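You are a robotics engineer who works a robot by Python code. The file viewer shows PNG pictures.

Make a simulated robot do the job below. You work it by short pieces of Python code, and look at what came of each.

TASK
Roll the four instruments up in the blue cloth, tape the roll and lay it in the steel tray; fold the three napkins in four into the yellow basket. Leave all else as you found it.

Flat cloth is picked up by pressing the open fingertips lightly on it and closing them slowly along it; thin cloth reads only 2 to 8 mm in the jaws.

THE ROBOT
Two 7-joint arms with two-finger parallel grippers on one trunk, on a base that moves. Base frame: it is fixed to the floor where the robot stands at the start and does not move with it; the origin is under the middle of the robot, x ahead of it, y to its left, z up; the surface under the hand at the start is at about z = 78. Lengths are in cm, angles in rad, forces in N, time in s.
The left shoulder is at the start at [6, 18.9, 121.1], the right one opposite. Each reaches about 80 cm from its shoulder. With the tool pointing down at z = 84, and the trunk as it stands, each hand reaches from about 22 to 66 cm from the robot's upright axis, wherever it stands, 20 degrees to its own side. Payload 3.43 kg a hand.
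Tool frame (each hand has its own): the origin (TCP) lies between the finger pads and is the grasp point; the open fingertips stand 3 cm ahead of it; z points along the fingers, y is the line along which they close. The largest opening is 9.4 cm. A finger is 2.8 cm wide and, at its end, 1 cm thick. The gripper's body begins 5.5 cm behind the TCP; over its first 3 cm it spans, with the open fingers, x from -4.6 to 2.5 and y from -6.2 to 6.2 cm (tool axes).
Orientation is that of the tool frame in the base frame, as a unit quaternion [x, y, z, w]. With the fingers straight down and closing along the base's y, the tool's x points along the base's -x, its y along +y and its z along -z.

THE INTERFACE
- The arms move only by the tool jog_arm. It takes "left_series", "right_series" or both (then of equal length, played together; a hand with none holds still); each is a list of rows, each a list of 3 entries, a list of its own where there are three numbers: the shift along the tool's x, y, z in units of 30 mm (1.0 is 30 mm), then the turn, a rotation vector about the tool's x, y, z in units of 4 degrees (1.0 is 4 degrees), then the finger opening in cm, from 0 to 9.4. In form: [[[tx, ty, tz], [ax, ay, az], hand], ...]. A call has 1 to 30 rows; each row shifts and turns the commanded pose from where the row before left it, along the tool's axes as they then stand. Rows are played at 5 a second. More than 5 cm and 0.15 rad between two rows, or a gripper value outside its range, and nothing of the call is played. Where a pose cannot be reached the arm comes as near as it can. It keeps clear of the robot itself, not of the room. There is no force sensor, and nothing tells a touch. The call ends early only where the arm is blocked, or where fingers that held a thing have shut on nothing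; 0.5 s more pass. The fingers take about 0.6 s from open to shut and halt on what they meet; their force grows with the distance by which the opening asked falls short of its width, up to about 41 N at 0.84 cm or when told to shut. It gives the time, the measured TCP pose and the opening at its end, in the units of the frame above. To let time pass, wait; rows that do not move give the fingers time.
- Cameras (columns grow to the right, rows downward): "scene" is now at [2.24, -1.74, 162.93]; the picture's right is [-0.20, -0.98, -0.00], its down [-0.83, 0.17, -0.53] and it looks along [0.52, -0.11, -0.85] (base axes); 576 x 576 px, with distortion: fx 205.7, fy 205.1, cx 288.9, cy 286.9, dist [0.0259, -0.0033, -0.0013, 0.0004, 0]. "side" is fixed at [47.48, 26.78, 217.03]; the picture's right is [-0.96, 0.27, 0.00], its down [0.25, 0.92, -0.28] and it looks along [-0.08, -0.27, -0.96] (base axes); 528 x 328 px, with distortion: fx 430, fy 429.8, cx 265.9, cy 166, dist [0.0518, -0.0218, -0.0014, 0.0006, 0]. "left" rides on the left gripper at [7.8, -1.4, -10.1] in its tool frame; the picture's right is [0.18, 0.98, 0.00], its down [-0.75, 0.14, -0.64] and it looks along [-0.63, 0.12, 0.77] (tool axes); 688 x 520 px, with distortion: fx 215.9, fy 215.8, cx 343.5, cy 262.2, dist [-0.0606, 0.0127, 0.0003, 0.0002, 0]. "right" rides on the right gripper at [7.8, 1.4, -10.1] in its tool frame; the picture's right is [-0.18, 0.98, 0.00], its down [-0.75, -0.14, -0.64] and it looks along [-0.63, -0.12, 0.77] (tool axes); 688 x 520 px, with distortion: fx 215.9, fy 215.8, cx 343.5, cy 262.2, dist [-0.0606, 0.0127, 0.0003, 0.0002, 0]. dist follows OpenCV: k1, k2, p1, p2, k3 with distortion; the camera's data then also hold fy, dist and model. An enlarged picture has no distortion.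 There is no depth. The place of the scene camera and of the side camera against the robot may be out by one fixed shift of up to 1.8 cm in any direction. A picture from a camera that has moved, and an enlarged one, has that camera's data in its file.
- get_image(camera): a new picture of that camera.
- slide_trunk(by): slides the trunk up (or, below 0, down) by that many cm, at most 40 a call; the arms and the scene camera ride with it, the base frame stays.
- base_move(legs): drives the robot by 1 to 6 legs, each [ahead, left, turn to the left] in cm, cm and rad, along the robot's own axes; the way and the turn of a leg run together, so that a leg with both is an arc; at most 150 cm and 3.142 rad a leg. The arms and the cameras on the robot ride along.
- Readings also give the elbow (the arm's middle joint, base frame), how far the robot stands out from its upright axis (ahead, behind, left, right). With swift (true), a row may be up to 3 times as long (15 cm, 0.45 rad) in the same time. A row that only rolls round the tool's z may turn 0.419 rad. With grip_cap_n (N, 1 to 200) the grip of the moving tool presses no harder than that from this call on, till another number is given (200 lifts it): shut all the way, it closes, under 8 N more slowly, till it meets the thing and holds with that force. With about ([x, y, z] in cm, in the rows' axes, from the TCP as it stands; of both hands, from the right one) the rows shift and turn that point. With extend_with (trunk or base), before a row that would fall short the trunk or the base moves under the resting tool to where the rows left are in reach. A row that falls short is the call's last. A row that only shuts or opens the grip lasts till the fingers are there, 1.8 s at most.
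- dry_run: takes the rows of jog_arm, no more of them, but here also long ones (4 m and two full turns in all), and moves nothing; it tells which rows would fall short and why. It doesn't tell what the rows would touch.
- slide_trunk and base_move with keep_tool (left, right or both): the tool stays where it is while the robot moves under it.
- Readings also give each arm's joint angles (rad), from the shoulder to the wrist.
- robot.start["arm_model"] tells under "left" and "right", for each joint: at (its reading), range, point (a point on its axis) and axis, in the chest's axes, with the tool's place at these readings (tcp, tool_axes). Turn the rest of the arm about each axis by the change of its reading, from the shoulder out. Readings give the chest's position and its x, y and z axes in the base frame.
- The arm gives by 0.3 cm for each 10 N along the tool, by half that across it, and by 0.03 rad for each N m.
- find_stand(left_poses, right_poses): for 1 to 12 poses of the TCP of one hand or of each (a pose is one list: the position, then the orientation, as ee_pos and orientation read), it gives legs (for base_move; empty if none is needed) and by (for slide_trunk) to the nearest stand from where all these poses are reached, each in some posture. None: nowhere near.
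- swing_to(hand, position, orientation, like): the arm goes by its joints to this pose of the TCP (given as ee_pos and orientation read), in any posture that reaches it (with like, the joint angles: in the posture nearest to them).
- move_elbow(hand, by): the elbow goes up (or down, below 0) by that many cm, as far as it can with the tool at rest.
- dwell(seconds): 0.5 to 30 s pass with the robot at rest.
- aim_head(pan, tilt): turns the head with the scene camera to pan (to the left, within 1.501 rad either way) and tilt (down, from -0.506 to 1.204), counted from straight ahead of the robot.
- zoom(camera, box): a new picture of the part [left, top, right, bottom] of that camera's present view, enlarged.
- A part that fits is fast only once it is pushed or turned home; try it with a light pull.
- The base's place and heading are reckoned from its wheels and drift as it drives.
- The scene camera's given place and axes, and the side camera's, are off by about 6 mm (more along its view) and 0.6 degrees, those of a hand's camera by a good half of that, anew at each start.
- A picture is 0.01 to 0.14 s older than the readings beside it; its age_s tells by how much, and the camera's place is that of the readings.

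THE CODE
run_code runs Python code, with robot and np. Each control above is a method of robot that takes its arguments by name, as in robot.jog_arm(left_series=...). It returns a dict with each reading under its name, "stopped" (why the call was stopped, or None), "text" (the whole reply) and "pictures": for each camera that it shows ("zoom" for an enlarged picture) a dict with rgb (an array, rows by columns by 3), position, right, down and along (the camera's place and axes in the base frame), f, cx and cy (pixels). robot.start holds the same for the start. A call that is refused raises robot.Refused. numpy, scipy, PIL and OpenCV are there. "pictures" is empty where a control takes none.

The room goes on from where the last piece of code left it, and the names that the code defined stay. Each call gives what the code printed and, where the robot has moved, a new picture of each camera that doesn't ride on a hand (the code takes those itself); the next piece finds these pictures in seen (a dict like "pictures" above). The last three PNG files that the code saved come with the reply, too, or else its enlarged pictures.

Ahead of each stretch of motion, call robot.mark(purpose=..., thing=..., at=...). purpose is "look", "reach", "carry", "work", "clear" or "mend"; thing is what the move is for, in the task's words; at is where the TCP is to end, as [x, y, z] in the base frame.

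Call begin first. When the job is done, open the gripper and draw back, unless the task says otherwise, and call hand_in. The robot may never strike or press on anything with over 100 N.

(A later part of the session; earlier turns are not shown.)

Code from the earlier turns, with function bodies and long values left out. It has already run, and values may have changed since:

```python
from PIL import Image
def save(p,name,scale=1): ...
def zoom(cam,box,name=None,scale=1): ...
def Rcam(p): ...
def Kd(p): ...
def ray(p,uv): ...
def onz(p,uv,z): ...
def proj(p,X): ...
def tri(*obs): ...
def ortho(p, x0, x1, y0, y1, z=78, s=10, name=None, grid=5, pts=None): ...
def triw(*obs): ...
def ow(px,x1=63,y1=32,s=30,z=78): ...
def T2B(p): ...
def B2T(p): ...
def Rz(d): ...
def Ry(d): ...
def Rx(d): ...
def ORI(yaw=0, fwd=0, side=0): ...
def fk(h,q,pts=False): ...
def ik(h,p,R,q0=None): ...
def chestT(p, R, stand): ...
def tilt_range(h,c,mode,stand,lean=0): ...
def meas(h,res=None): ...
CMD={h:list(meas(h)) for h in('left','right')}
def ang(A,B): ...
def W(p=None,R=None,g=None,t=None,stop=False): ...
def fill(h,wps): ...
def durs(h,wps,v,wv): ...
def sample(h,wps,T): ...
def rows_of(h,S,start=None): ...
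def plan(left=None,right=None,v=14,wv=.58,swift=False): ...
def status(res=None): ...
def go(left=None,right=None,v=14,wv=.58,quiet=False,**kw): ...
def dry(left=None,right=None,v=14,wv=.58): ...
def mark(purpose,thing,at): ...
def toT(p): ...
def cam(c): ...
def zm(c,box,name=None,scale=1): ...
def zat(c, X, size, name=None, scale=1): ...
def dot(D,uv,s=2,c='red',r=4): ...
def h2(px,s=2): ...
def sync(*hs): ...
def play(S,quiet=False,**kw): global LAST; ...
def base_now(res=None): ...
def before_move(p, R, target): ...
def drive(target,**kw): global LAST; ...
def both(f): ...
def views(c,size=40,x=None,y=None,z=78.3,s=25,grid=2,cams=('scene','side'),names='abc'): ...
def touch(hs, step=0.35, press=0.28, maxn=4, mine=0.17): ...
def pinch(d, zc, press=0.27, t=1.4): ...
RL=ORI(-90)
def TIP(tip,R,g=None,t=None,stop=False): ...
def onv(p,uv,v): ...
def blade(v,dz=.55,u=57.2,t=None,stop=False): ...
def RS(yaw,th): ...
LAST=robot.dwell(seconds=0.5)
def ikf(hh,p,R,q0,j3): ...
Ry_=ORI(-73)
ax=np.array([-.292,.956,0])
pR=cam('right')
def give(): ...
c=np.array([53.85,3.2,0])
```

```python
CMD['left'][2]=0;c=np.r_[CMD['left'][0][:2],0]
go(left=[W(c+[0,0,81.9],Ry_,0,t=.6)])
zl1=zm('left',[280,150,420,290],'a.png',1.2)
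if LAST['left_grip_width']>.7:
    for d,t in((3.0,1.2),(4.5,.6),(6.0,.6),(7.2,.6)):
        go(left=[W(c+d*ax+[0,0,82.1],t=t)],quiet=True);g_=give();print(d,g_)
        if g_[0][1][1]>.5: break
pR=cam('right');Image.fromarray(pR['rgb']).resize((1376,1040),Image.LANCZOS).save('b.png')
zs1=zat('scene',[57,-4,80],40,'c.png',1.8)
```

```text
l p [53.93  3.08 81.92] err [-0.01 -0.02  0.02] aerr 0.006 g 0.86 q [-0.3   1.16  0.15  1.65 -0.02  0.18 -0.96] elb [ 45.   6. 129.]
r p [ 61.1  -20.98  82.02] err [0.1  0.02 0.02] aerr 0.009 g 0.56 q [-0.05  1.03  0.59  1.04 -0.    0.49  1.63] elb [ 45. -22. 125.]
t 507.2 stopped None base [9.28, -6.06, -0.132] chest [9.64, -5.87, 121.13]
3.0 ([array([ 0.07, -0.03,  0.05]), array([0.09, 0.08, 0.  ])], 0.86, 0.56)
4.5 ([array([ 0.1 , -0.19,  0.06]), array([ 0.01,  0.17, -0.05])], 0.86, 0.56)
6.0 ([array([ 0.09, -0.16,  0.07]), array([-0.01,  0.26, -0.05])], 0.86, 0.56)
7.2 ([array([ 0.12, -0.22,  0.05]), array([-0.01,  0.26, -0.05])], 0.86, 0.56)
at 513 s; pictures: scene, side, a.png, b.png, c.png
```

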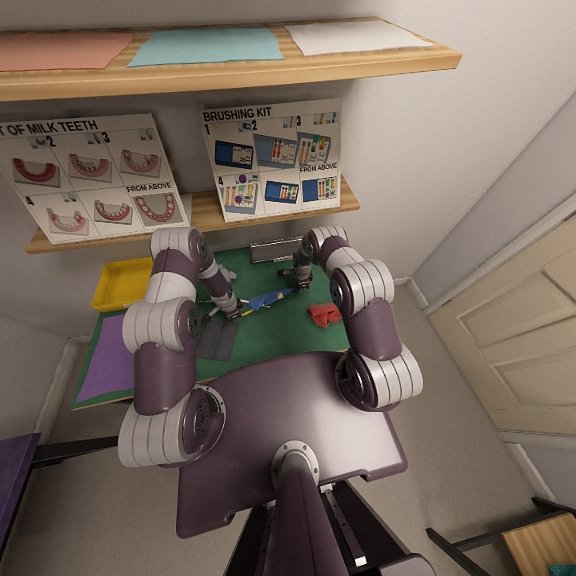

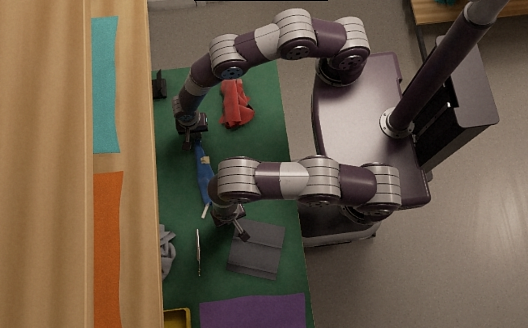

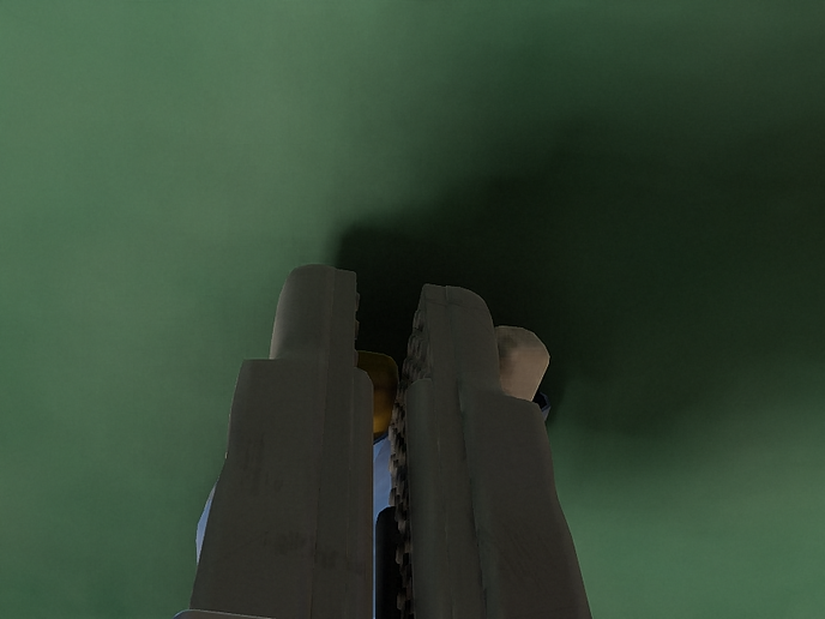

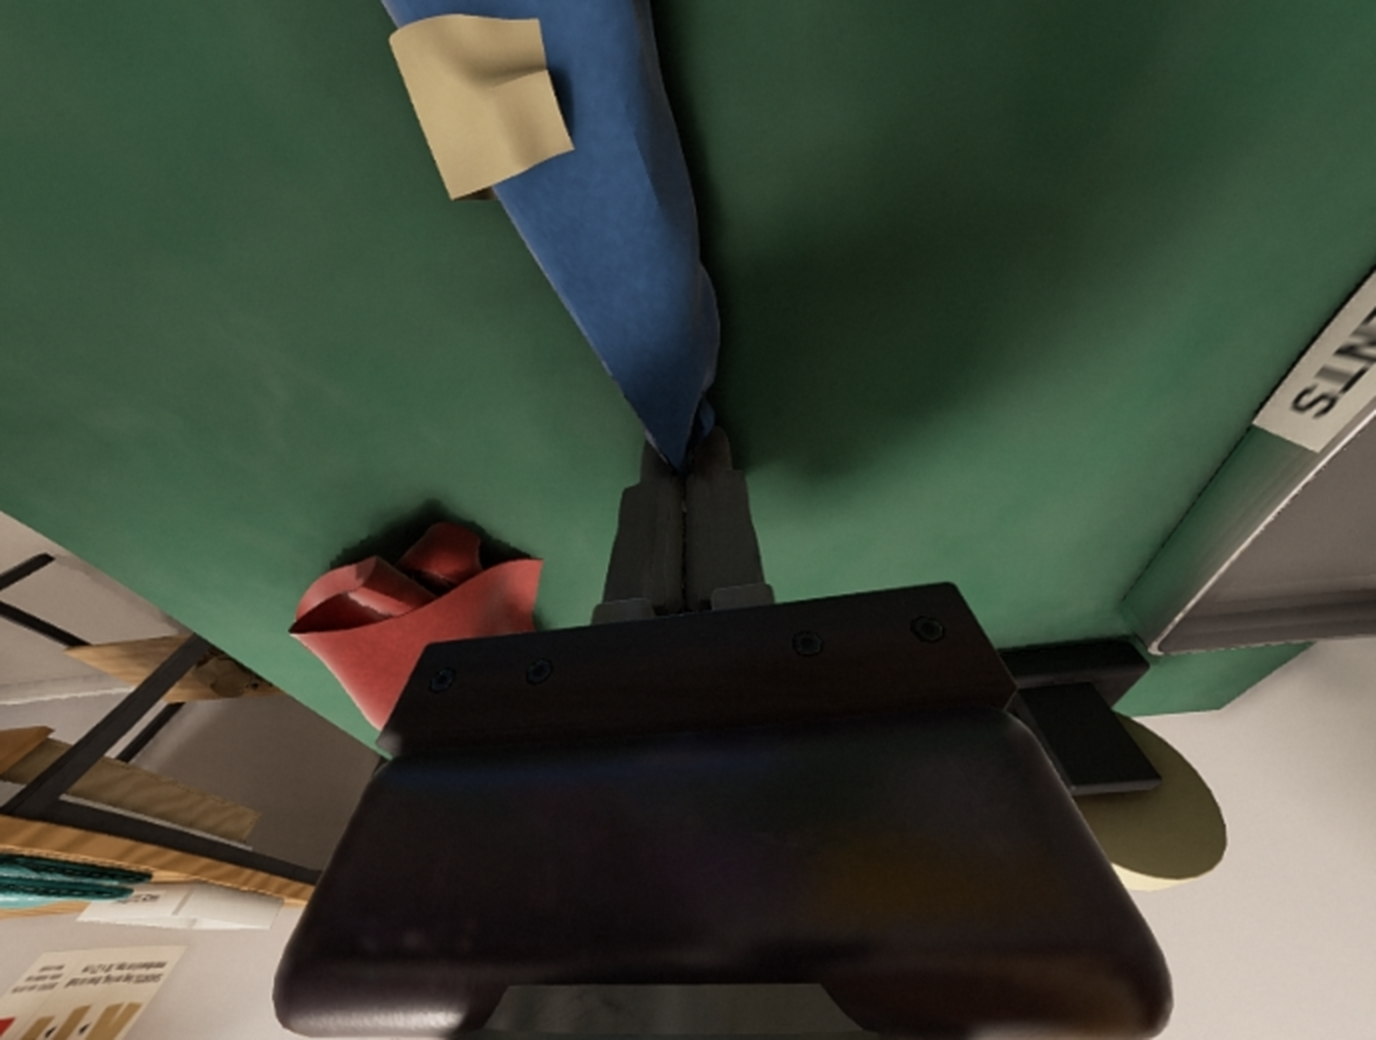

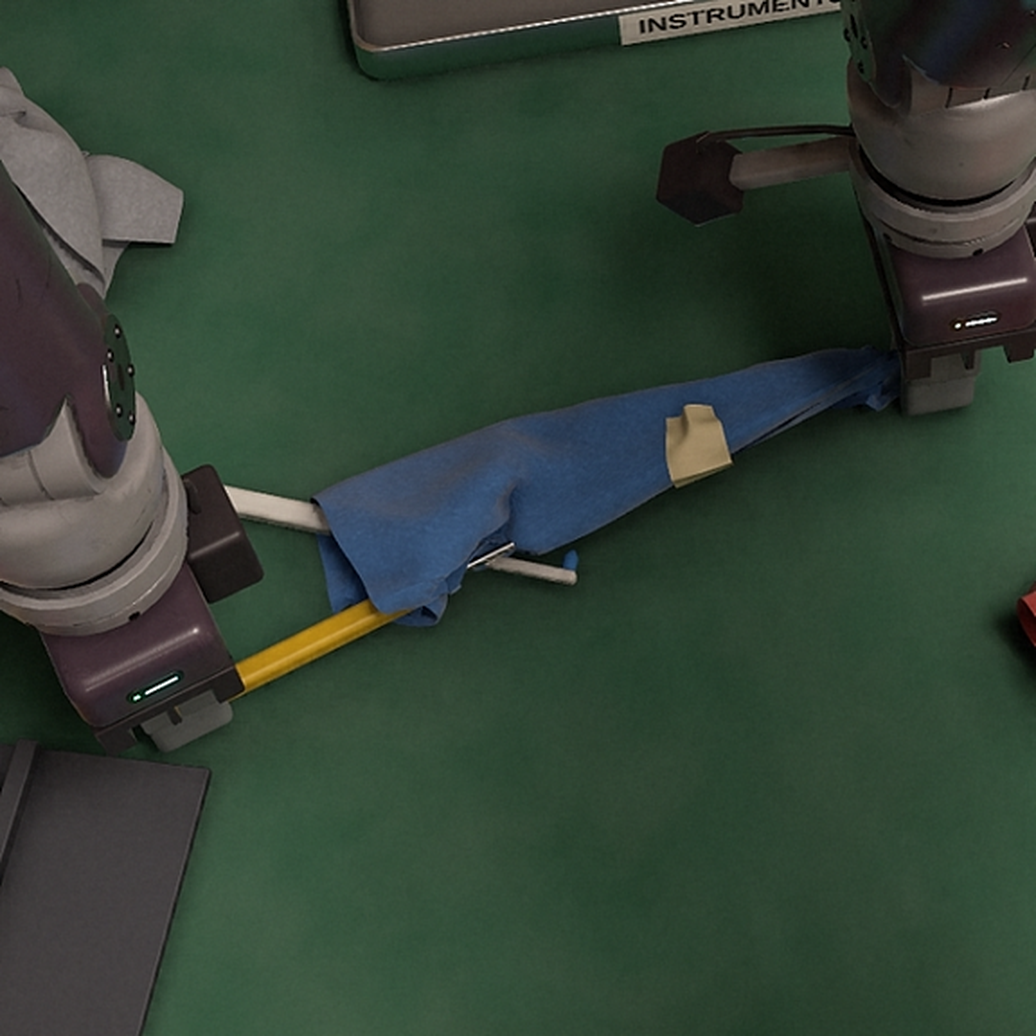

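```python
for p_,t in(([52.0,13,82.8],1.2),([52.3,16,83.2],1.2),([52.6,19,83.3],1.2)):
    go(left=[W(p_,ORI(-77),t=t)],quiet=True);g_=give();print(p_,g_)
    if g_[0][1][1]>.6: break
pR=cam('right');Image.fromarray(pR['rgb']).resize((1376,1040),Image.LANCZOS).save('b.png')
zs1=zat('scene',[57,0,80],44,'c.png',1.8)
```

```text
[52.0, 13, 82.8] ([array([ 0.22, -0.27,  0.04]), array([-0.12,  0.67, -0.09])], 0.86, 0.56)
at 520 s; pictures: scene, side, b.png, c.png
```

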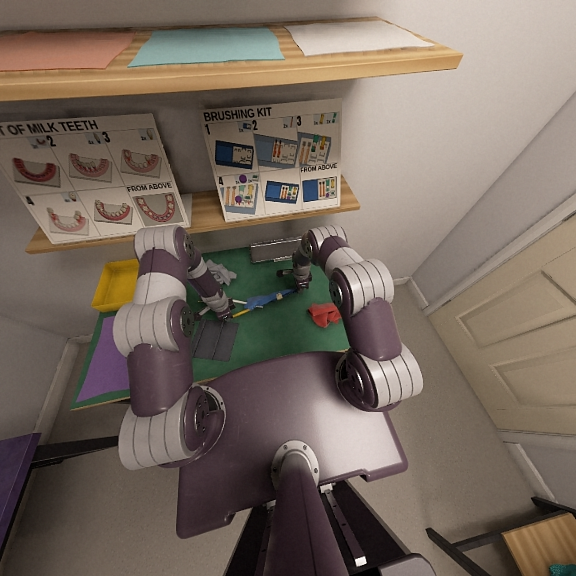

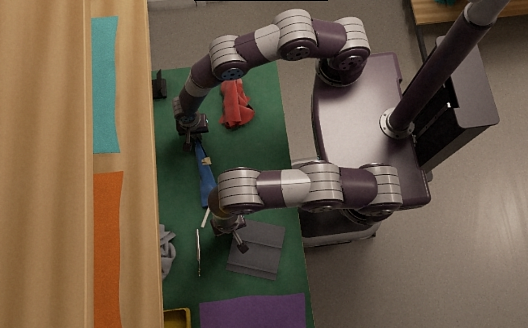

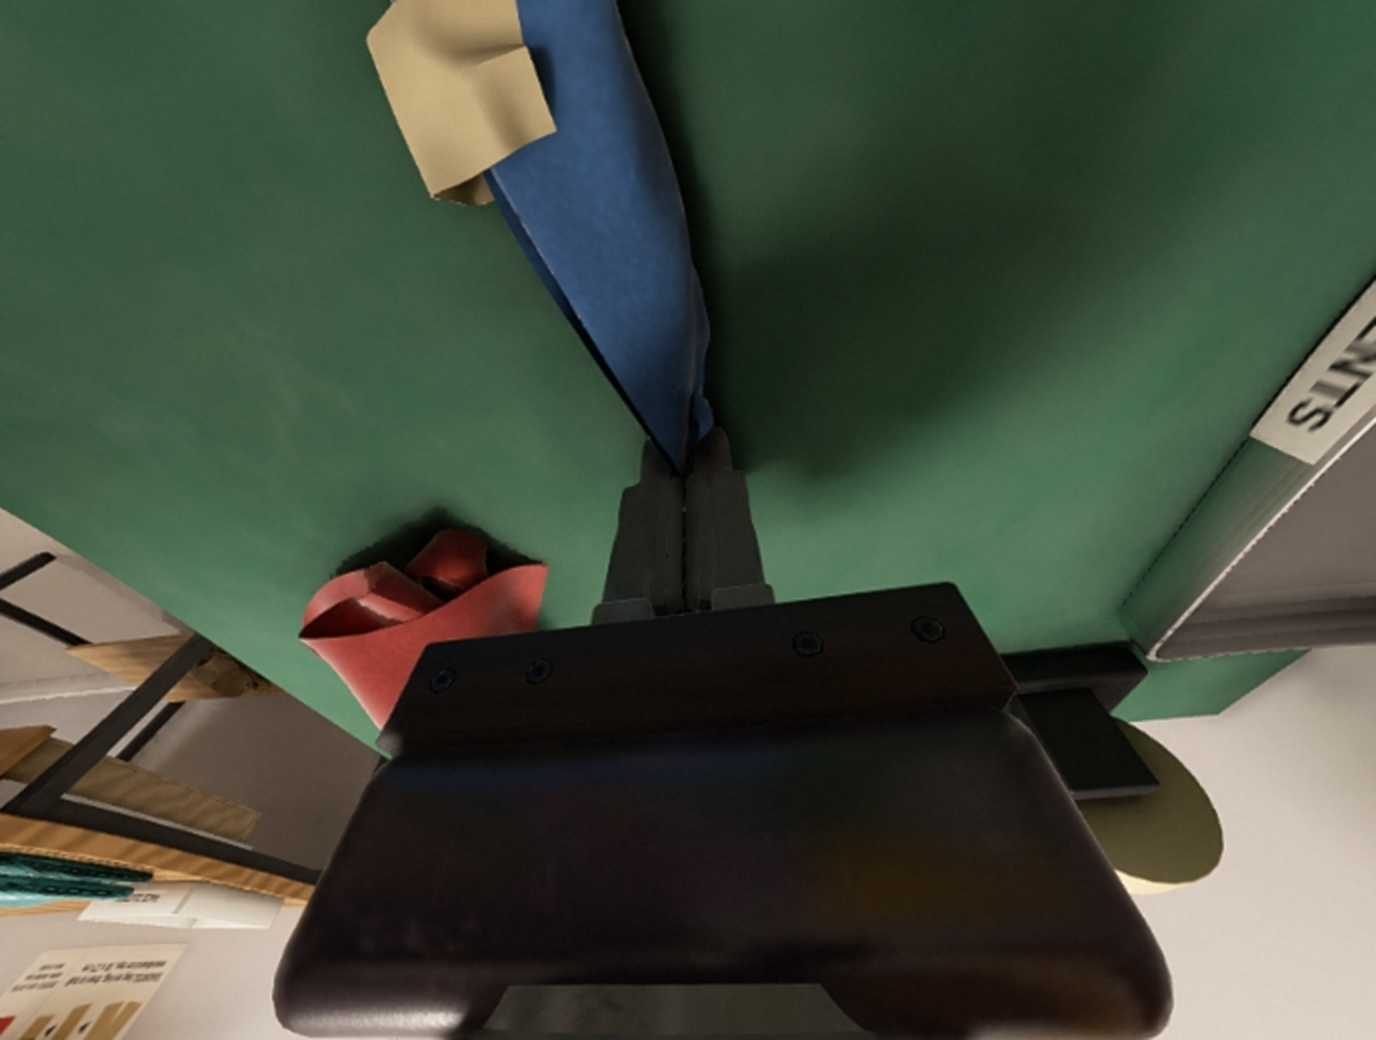

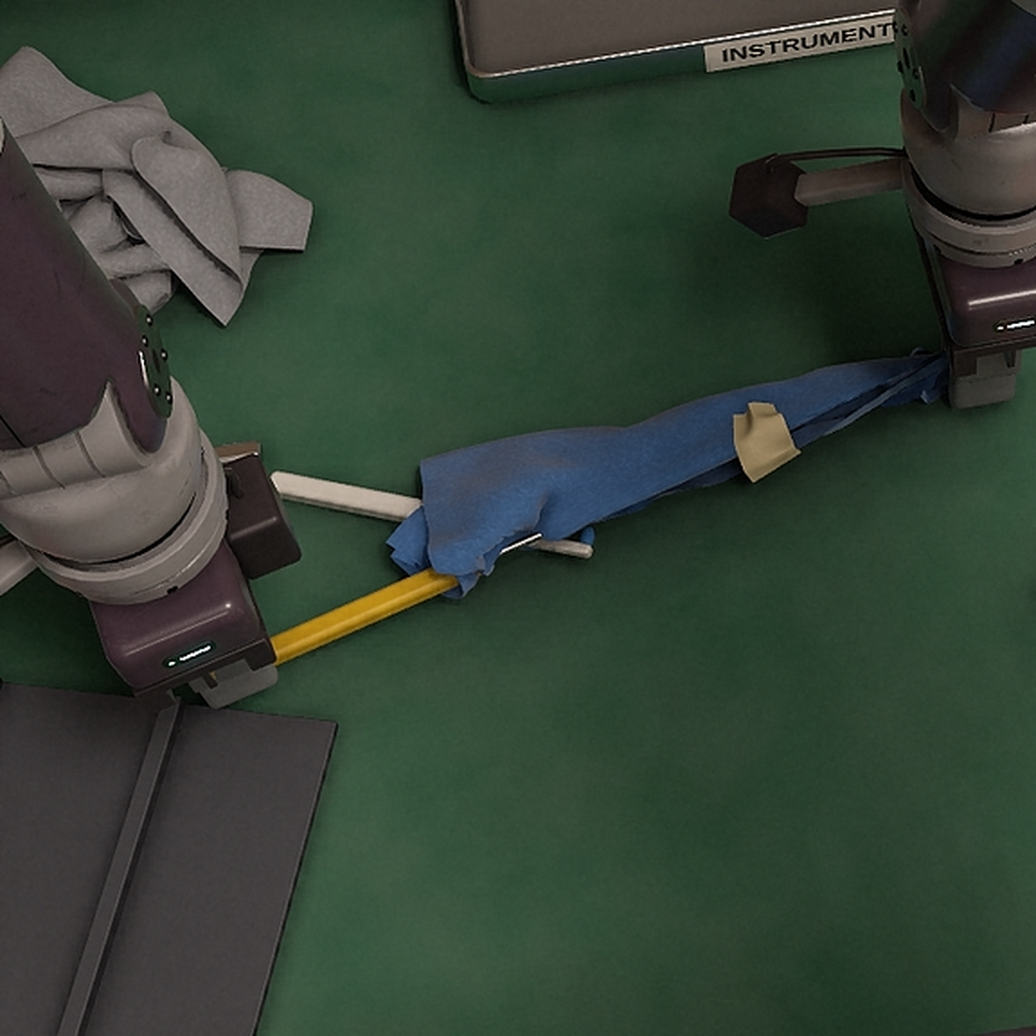

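```python
zs2=zat('scene',[55.5,0,80],14,'a.png',1.8)
zat('side',[57,0,80],24,'b.png',1.6)
LAST=robot.dwell(seconds=.5);print(give())
```

```text
([array([ 0.22, -0.32,  0.03]), array([-0.11,  0.64, -0.09])], 0.86, 0.56)
at 527 s; pictures: scene, side, a.png, b.png
```

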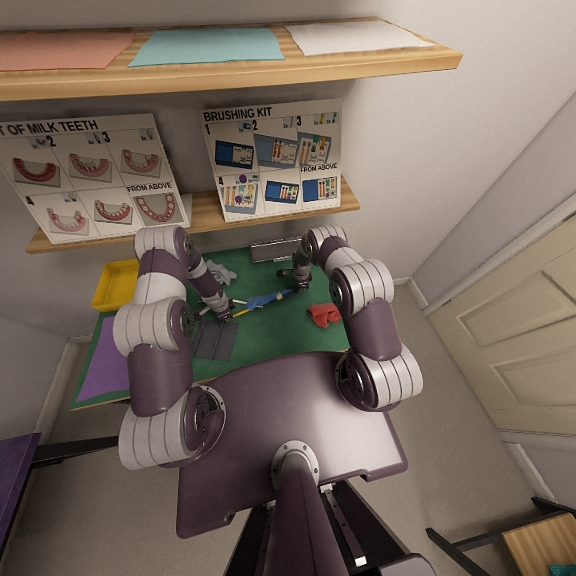

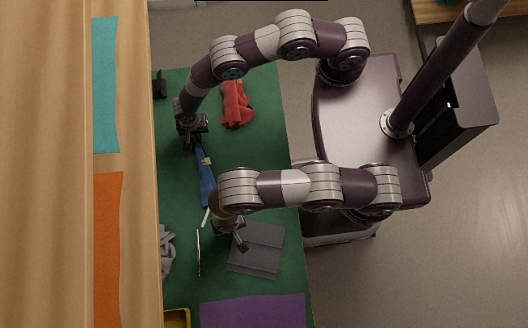

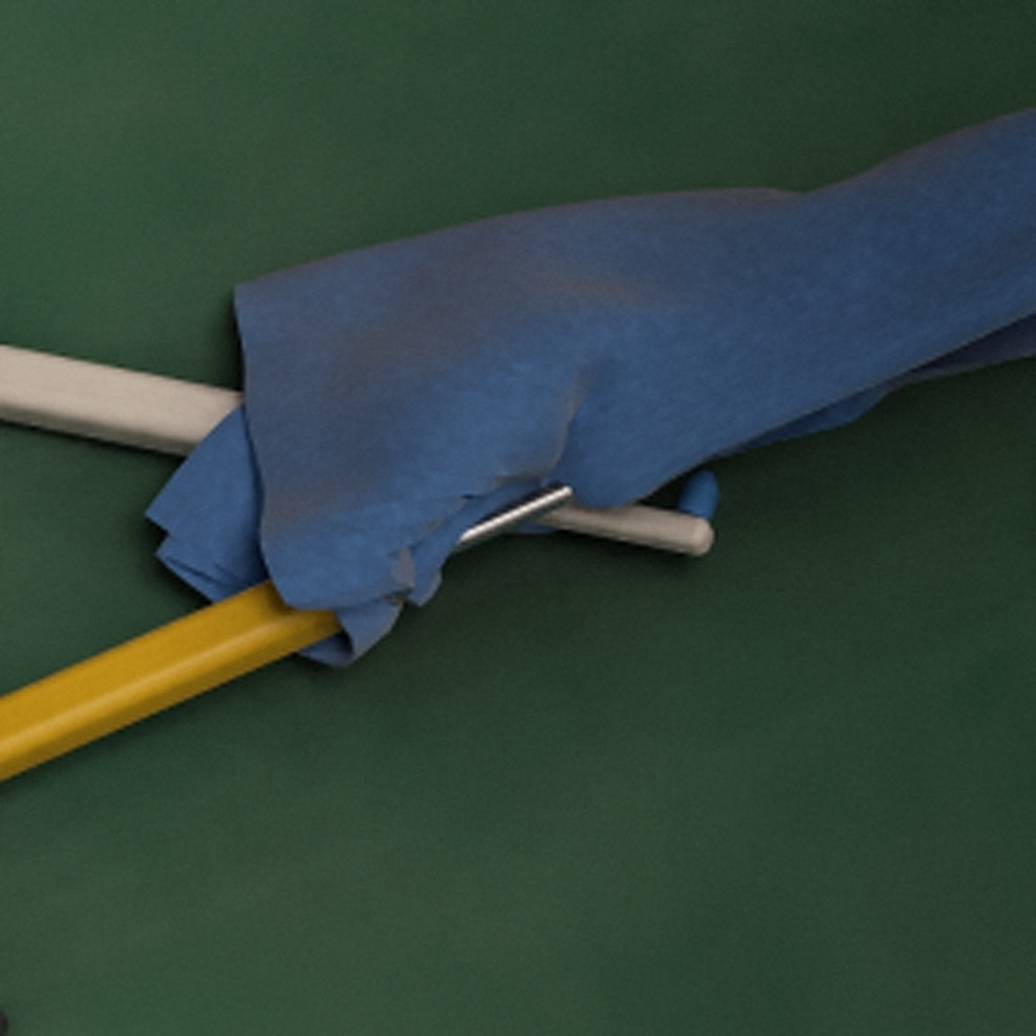

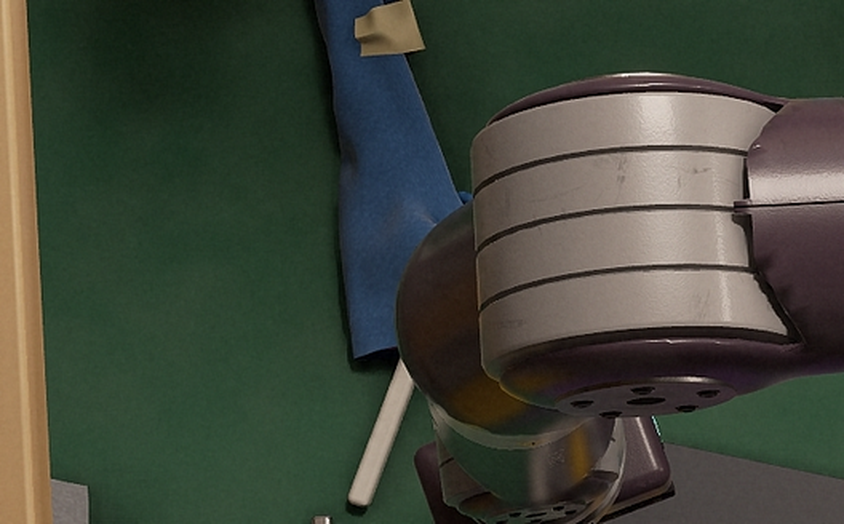

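```python
for v_ in (14,15,16,17,18,19,20):
    go(left=[W([52.0+.1*(v_-13),v_,83.0],ORI(-77),t=.6)],quiet=True);g_=give();print(v_,g_)
    if g_[0][1][1]>.92 or g_[1]<.5: break
zs2=zat('scene',[55.5,2,80],16,'a.png',1.6)
zs1=zat('scene',[57,0,80],44,'c.png',1.8)
```

```text
14 ([array([ 0.23, -0.23,  0.01]), array([-0.13,  0.74, -0.05])], 0.86, 0.56)
15 ([array([ 0.08, -0.31,  0.08]), array([-0.01,  0.18, -0.06])], 0.86, 0.56)
16 ([array([ 0.07, -0.18,  0.02]), array([-0.02,  0.34, -0.04])], 0.86, 0.56)
17 ([array([ 0.14, -0.32,  0.  ]), array([-0.06,  0.56, -0.07])], 0.86, 0.56)
18 ([array([ 0.03, -0.12, -0.02]), array([0.03, 0.17, 0.  ])], 0.86, 0.56)
19 ([array([-0.01, -0.17, -0.05]), array([ 0.03,  0.3 , -0.02])], 0.86, 0.56)
20 ([array([-0.05,  0.12,  0.02]), array([0.1 , 0.05, 0.03])], 0.86, 0.56)
at 539 s; pictures: scene, side, a.png, c.png
```

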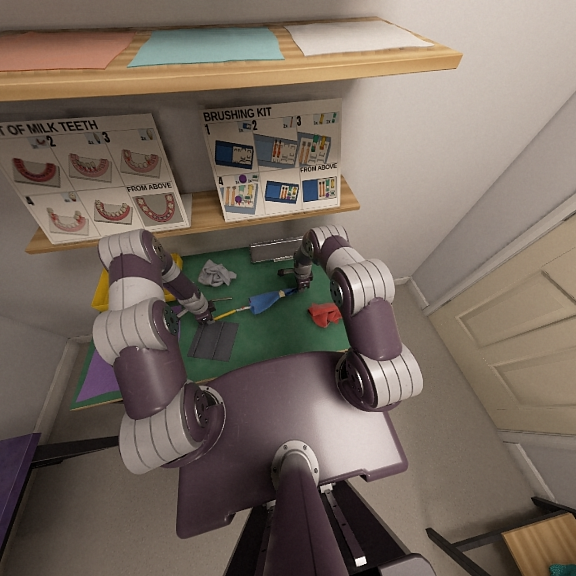

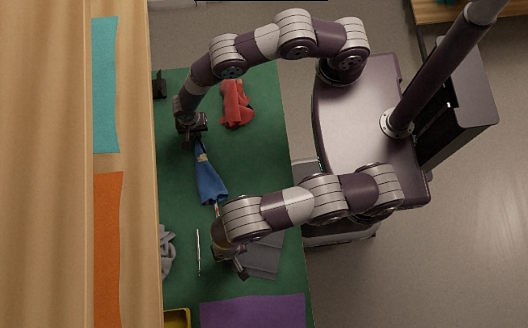

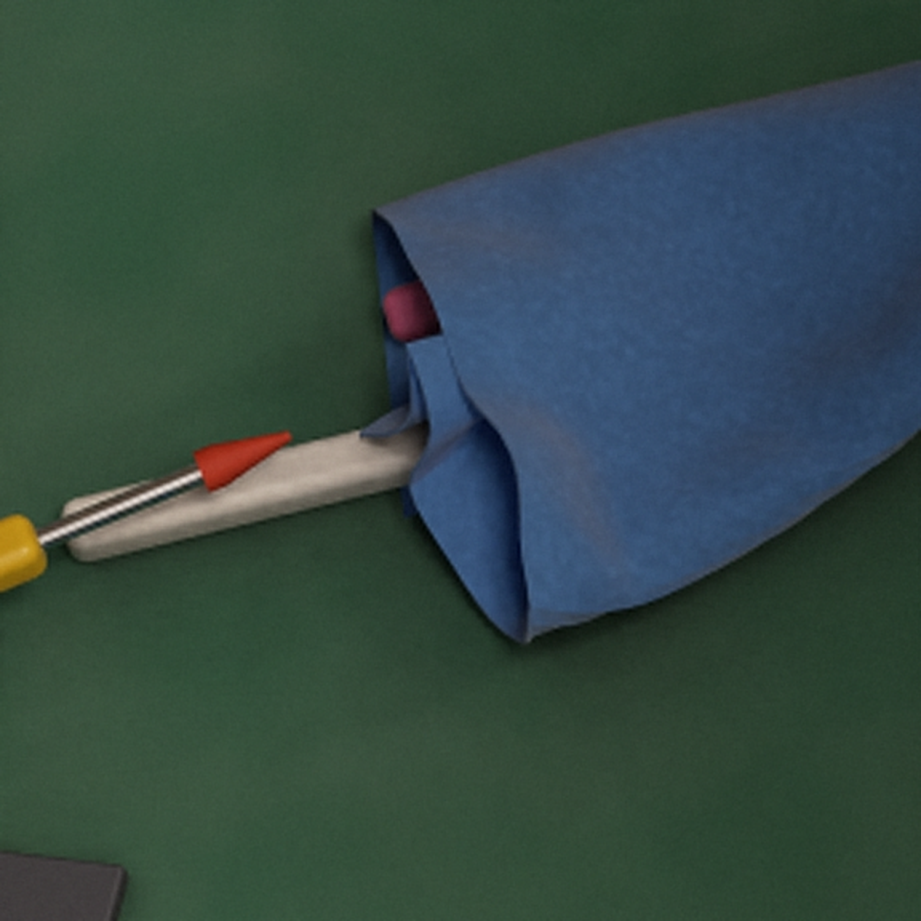

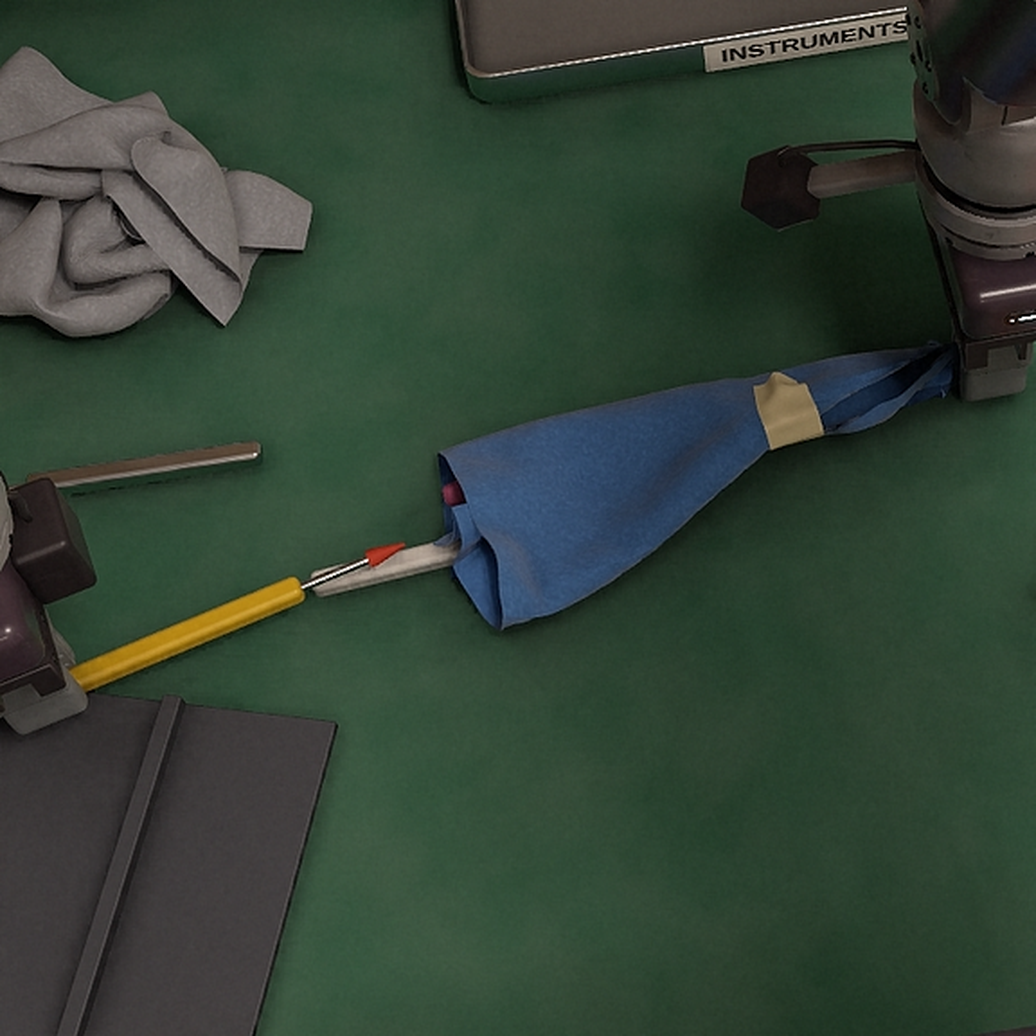

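```python
a_=onz(zs1,h2((312,582),1.8),79.3);b_=onz(zs1,h2((450,552),1.8),79.3);print(a_,b_)
wl=[W([56,23.5,84],ORI(-84),t=.8),W([59.8,25,83],ORI(-91),t=.8),W([60.1,25,81.45],ORI(-91),t=.6,stop=True),W(g=1.9,t=.5),W([60,24.3,85],t=.6),W([56.3,9,85.5],ORI(-86),2.4,t=1.4)]
r_=dry(left=wl);assert 'every row' in r_['text']
mark('mend','yellow instrument out of the roll',[60.1,25,81.45])
go(left=wl)
pL=cam('left');ortho(pL,48,66,-6,18,z=78.6,s=40,name='a.png',grid=1)
zs1=zat('scene',[57,4,80],50,'c.png',1.8)
```

```text
[56.03747543  8.92133476 79.3       ] [56.28479576  3.05175917 79.3       ]
24 rows; every row is in reach
l p [56.29  9.11 85.57] err [-0.01  0.11  0.07] aerr 0.005 g 2.51 q [-0.13  1.04  0.18  1.65  0.02  0.27 -1.39] elb [ 46.  11. 131.]
r p [ 61.1  -20.96  82.02] err [0.1  0.04 0.02] aerr 0.009 g 0.56 q [-0.05  1.03  0.59  1.04 -0.    0.49  1.63] elb [ 45. -22. 125.]
t 545.2 stopped None base [9.28, -6.06, -0.132] chest [9.67, -5.83, 121.1]
at 545 s; pictures: scene, side, a.png, c.png
```

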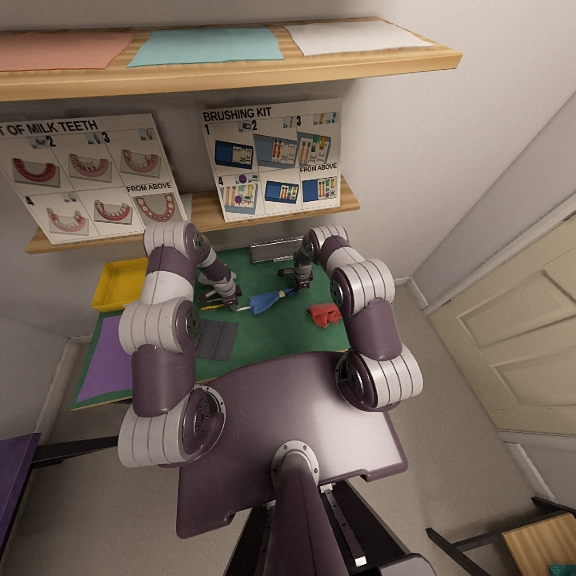

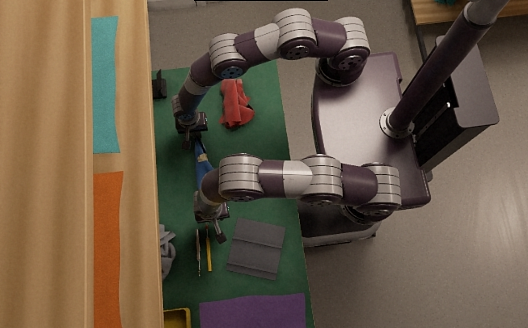

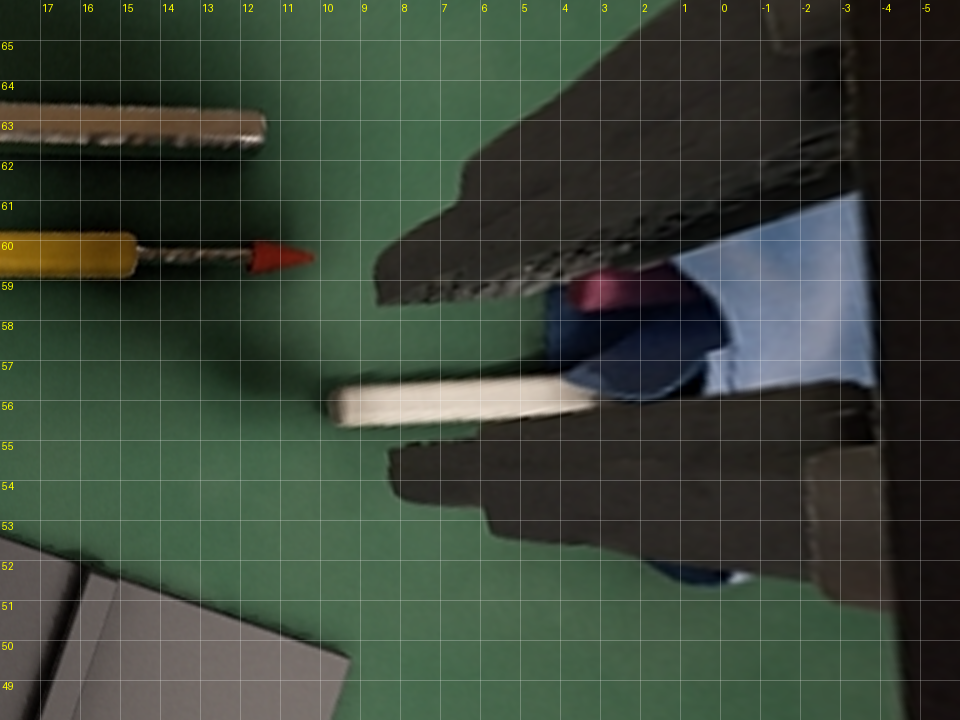

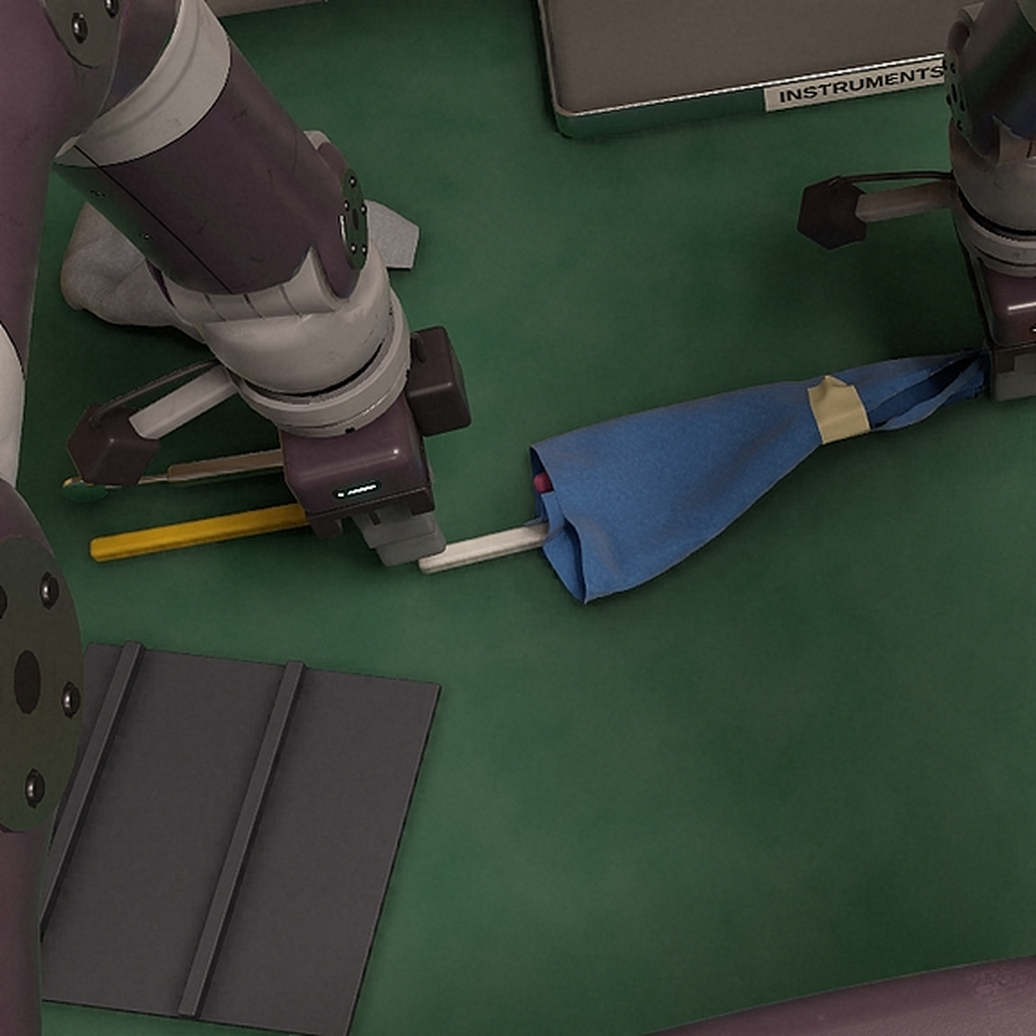

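```python
Rw=ORI(-87.5)
mark('mend','white brush out of the roll',[56.5,24.5,81.3])
go(left=[W([55.95,8.0,83],Rw,2.4,t=.6),W([55.95,8.0,81.05],Rw,t=.6,stop=True),W(g=0,t=.6),W(t=.4)])
if LAST['left_grip_width']>.6:
    for v_,t in ((12,1.2),(14,.6),(15.5,.6),(17,.6),(18.5,.6),(20,.6)):
        go(left=[W([55.9,v_,81.7],Rw,t=t)],quiet=True);g_=give();print(v_,g_)
        if g_[0][1][1]>.8 or g_[1]<.5: break
zs1=zat('scene',[57,0,80],44,'c.png',1.8)
```

```text
l p [55.98  8.12 81.09] err [0.03 0.12 0.04] aerr 0.007 g 0.89 q [-0.16  1.17  0.2   1.56  0.02  0.22 -1.39] elb [ 46.  10. 127.]
r p [ 61.09 -20.96  82.02] err [0.09 0.04 0.02] aerr 0.010 g 0.56 q [-0.05  1.03  0.59  1.04 -0.    0.49  1.63] elb [ 45. -22. 125.]
t 548.1 stopped None base [9.28, -6.06, -0.132] chest [9.67, -5.84, 121.1]
12 ([array([-0.02,  0.06,  0.  ]), array([0.1 , 0.05, 0.02])], 0.89, 0.56)
14 ([array([0.03, 0.08, 0.05]), array([0.1 , 0.06, 0.02])], 0.89, 0.56)
15.5 ([array([0.04, 0.11, 0.05]), array([0.09, 0.06, 0.03])], 0.89, 0.56)
17 ([array([0.01, 0.12, 0.06]), array([0.1 , 0.07, 0.03])], 0.89, 0.56)
18.5 ([array([0.02, 0.11, 0.05]), array([0.1 , 0.07, 0.03])], 0.89, 0.56)
20 ([array([-0.01,  0.13,  0.05]), array([0.1 , 0.08, 0.03])], 0.89, 0.56)
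at 555 s; pictures: scene, side, c.png
```

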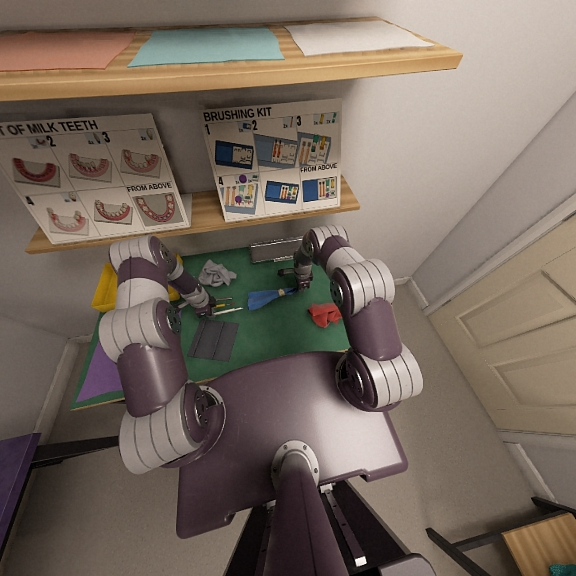

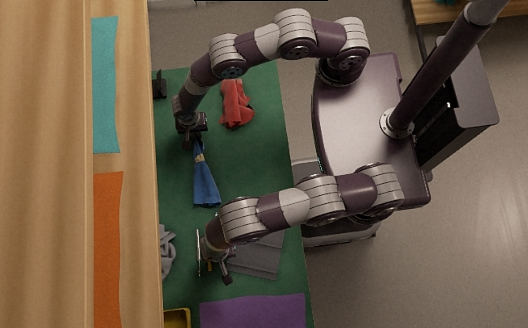

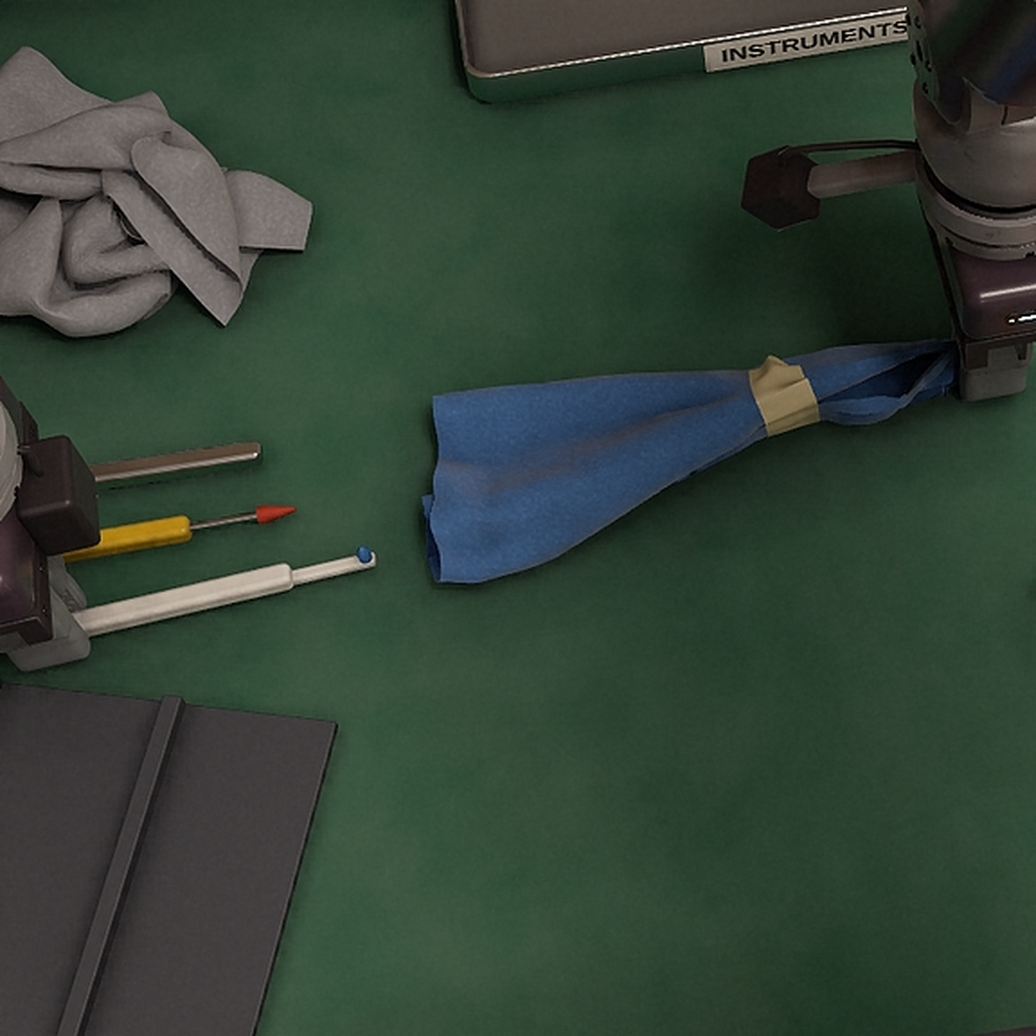

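```python
wl=[W([56.9,24,81.6],RL,t=.8),W([56.95,24.3,81.05],RL,t=.4,stop=True),W(g=1.8,t=.5),W([56.9,23.5,85],t=.6),W([57.5,8,88],RL,3,t=1.2),W([58,-2,88],RL,4,t=1.0)]
r_=dry(left=wl);assert 'every row' in r_['text']
mark('mend','tape',[58,-2,88])
go(left=wl)
zl1=zm('left',[270,170,430,320],'a.png',1.4)
zr1=zm('right',[180,0,420,260],'b.png',1.6)
zs1=zat('scene',[59,-13,80],16,'c.png',1.6)
```

```text
23 rows; every row is in reach
l p [58.01 -1.95 88.05] err [0.01 0.05 0.05] aerr 0.004 g 4.03 q [-0.38  1.05  0.16  1.48 -0.    0.45 -1.19] elb [ 44.   4. 132.]
r p [ 61.1  -20.99  82.01] err [0.1  0.01 0.01] aerr 0.010 g 0.56 q [-0.05  1.03  0.59  1.04 -0.    0.49  1.63] elb [ 45. -22. 125.]
t 560.0 stopped None base [9.28, -6.06, -0.132] chest [9.66, -5.89, 121.12]
at 560 s; pictures: scene, side, a.png, b.png, c.png
```

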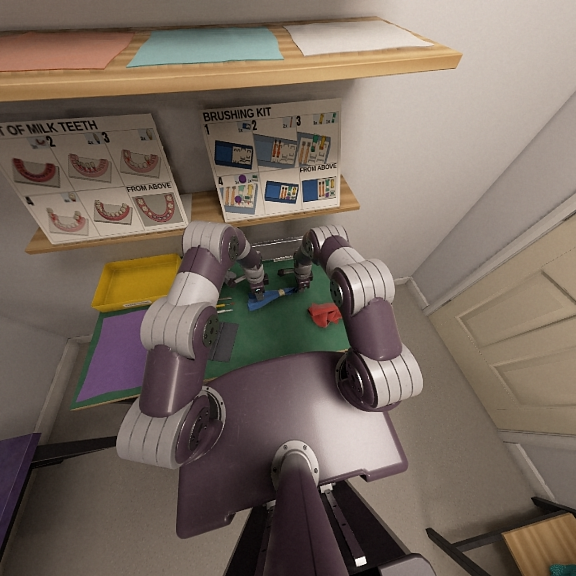

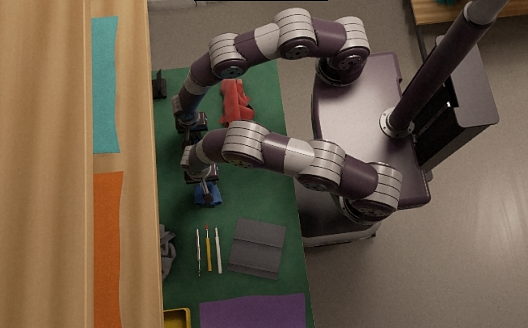

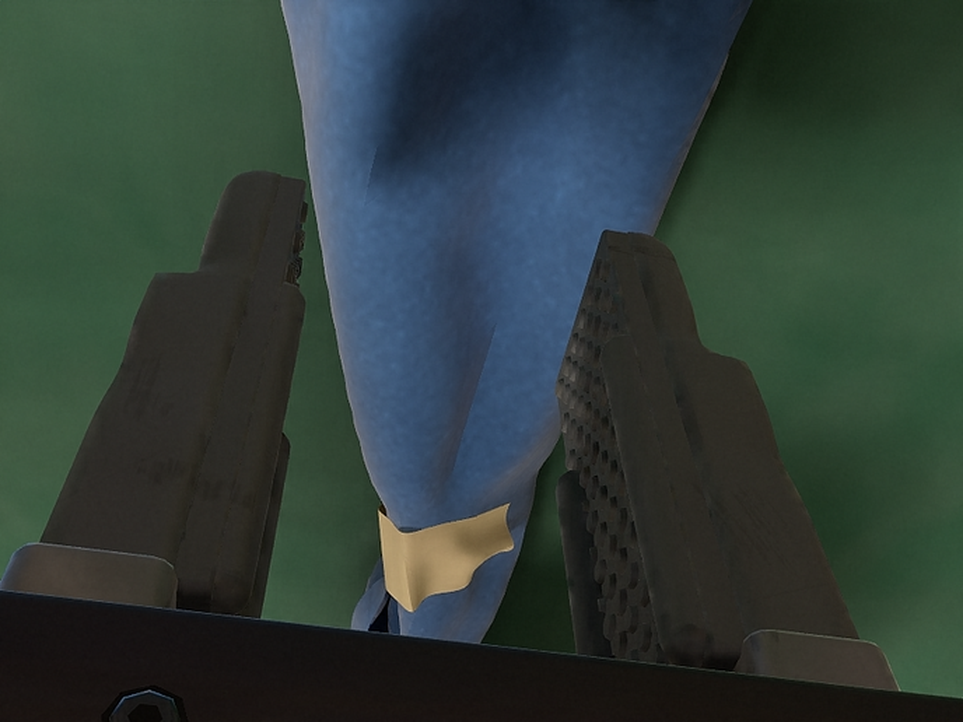

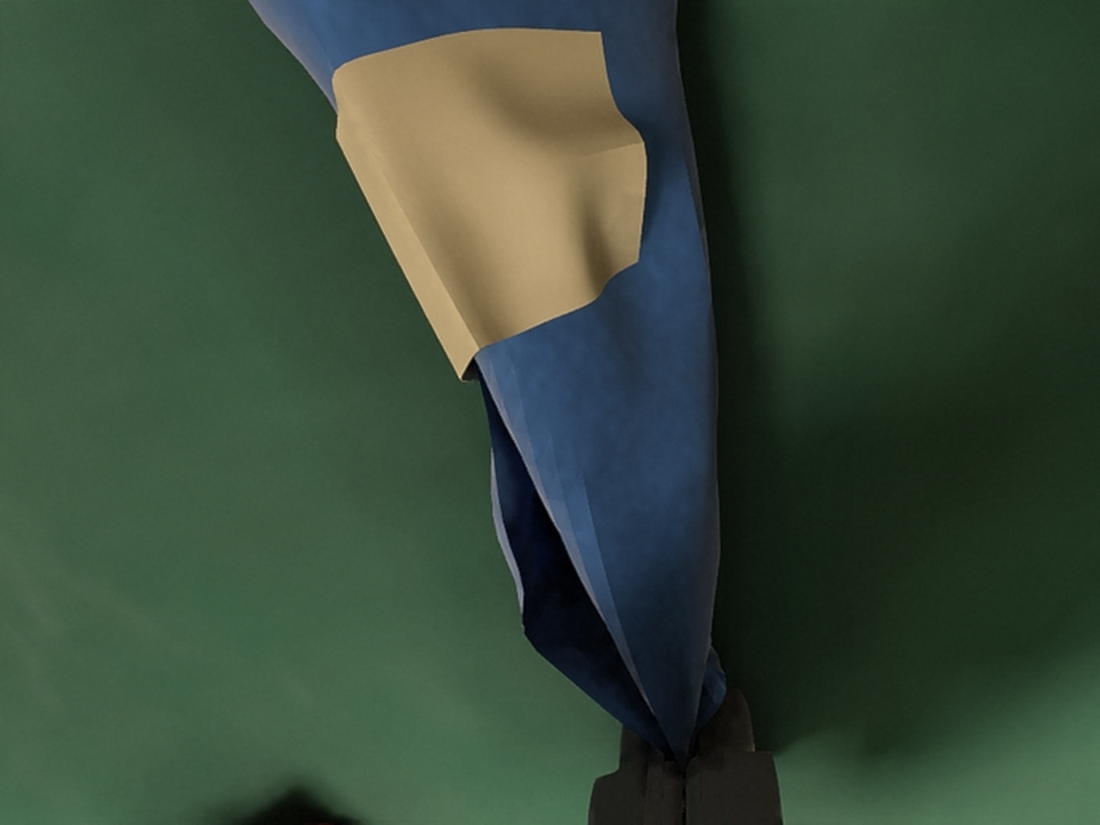

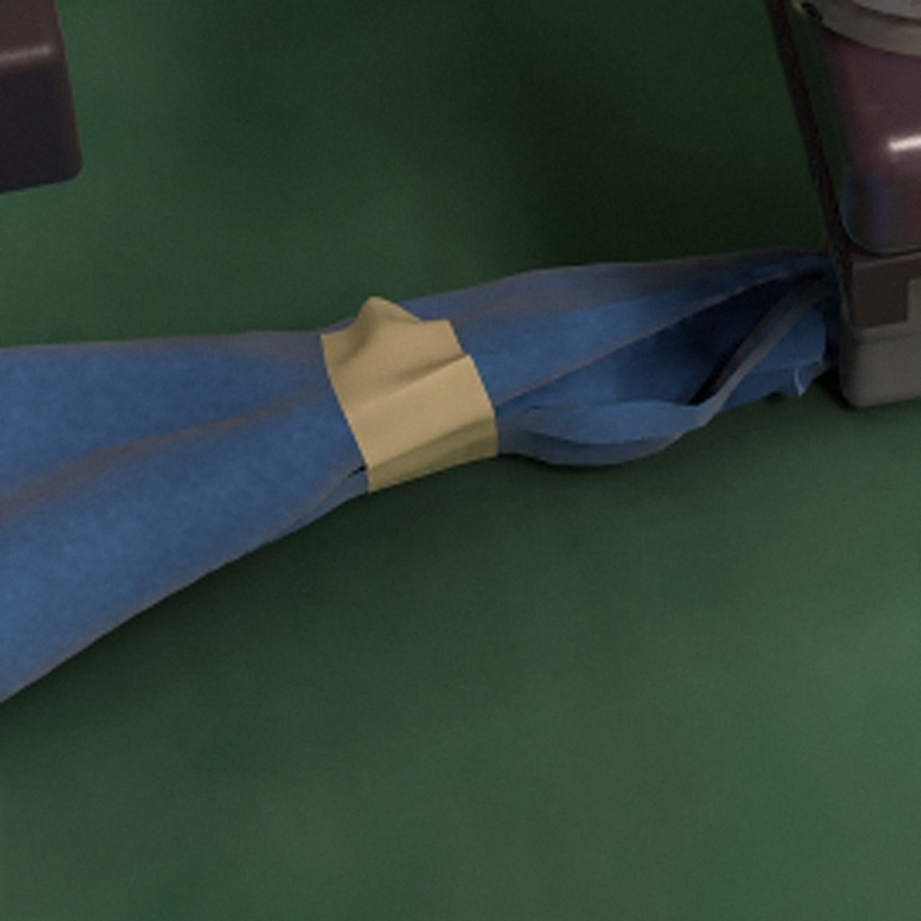

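```python
pL=cam('left');Image.fromarray(pL['rgb']).resize((1376,1040),Image.LANCZOS).save('a.png')
ortho(pL,48,68,-16,12,z=79,s=36,name='b.png',grid=1)
```

```text
at 560 s; pictures: a.png, b.png
```

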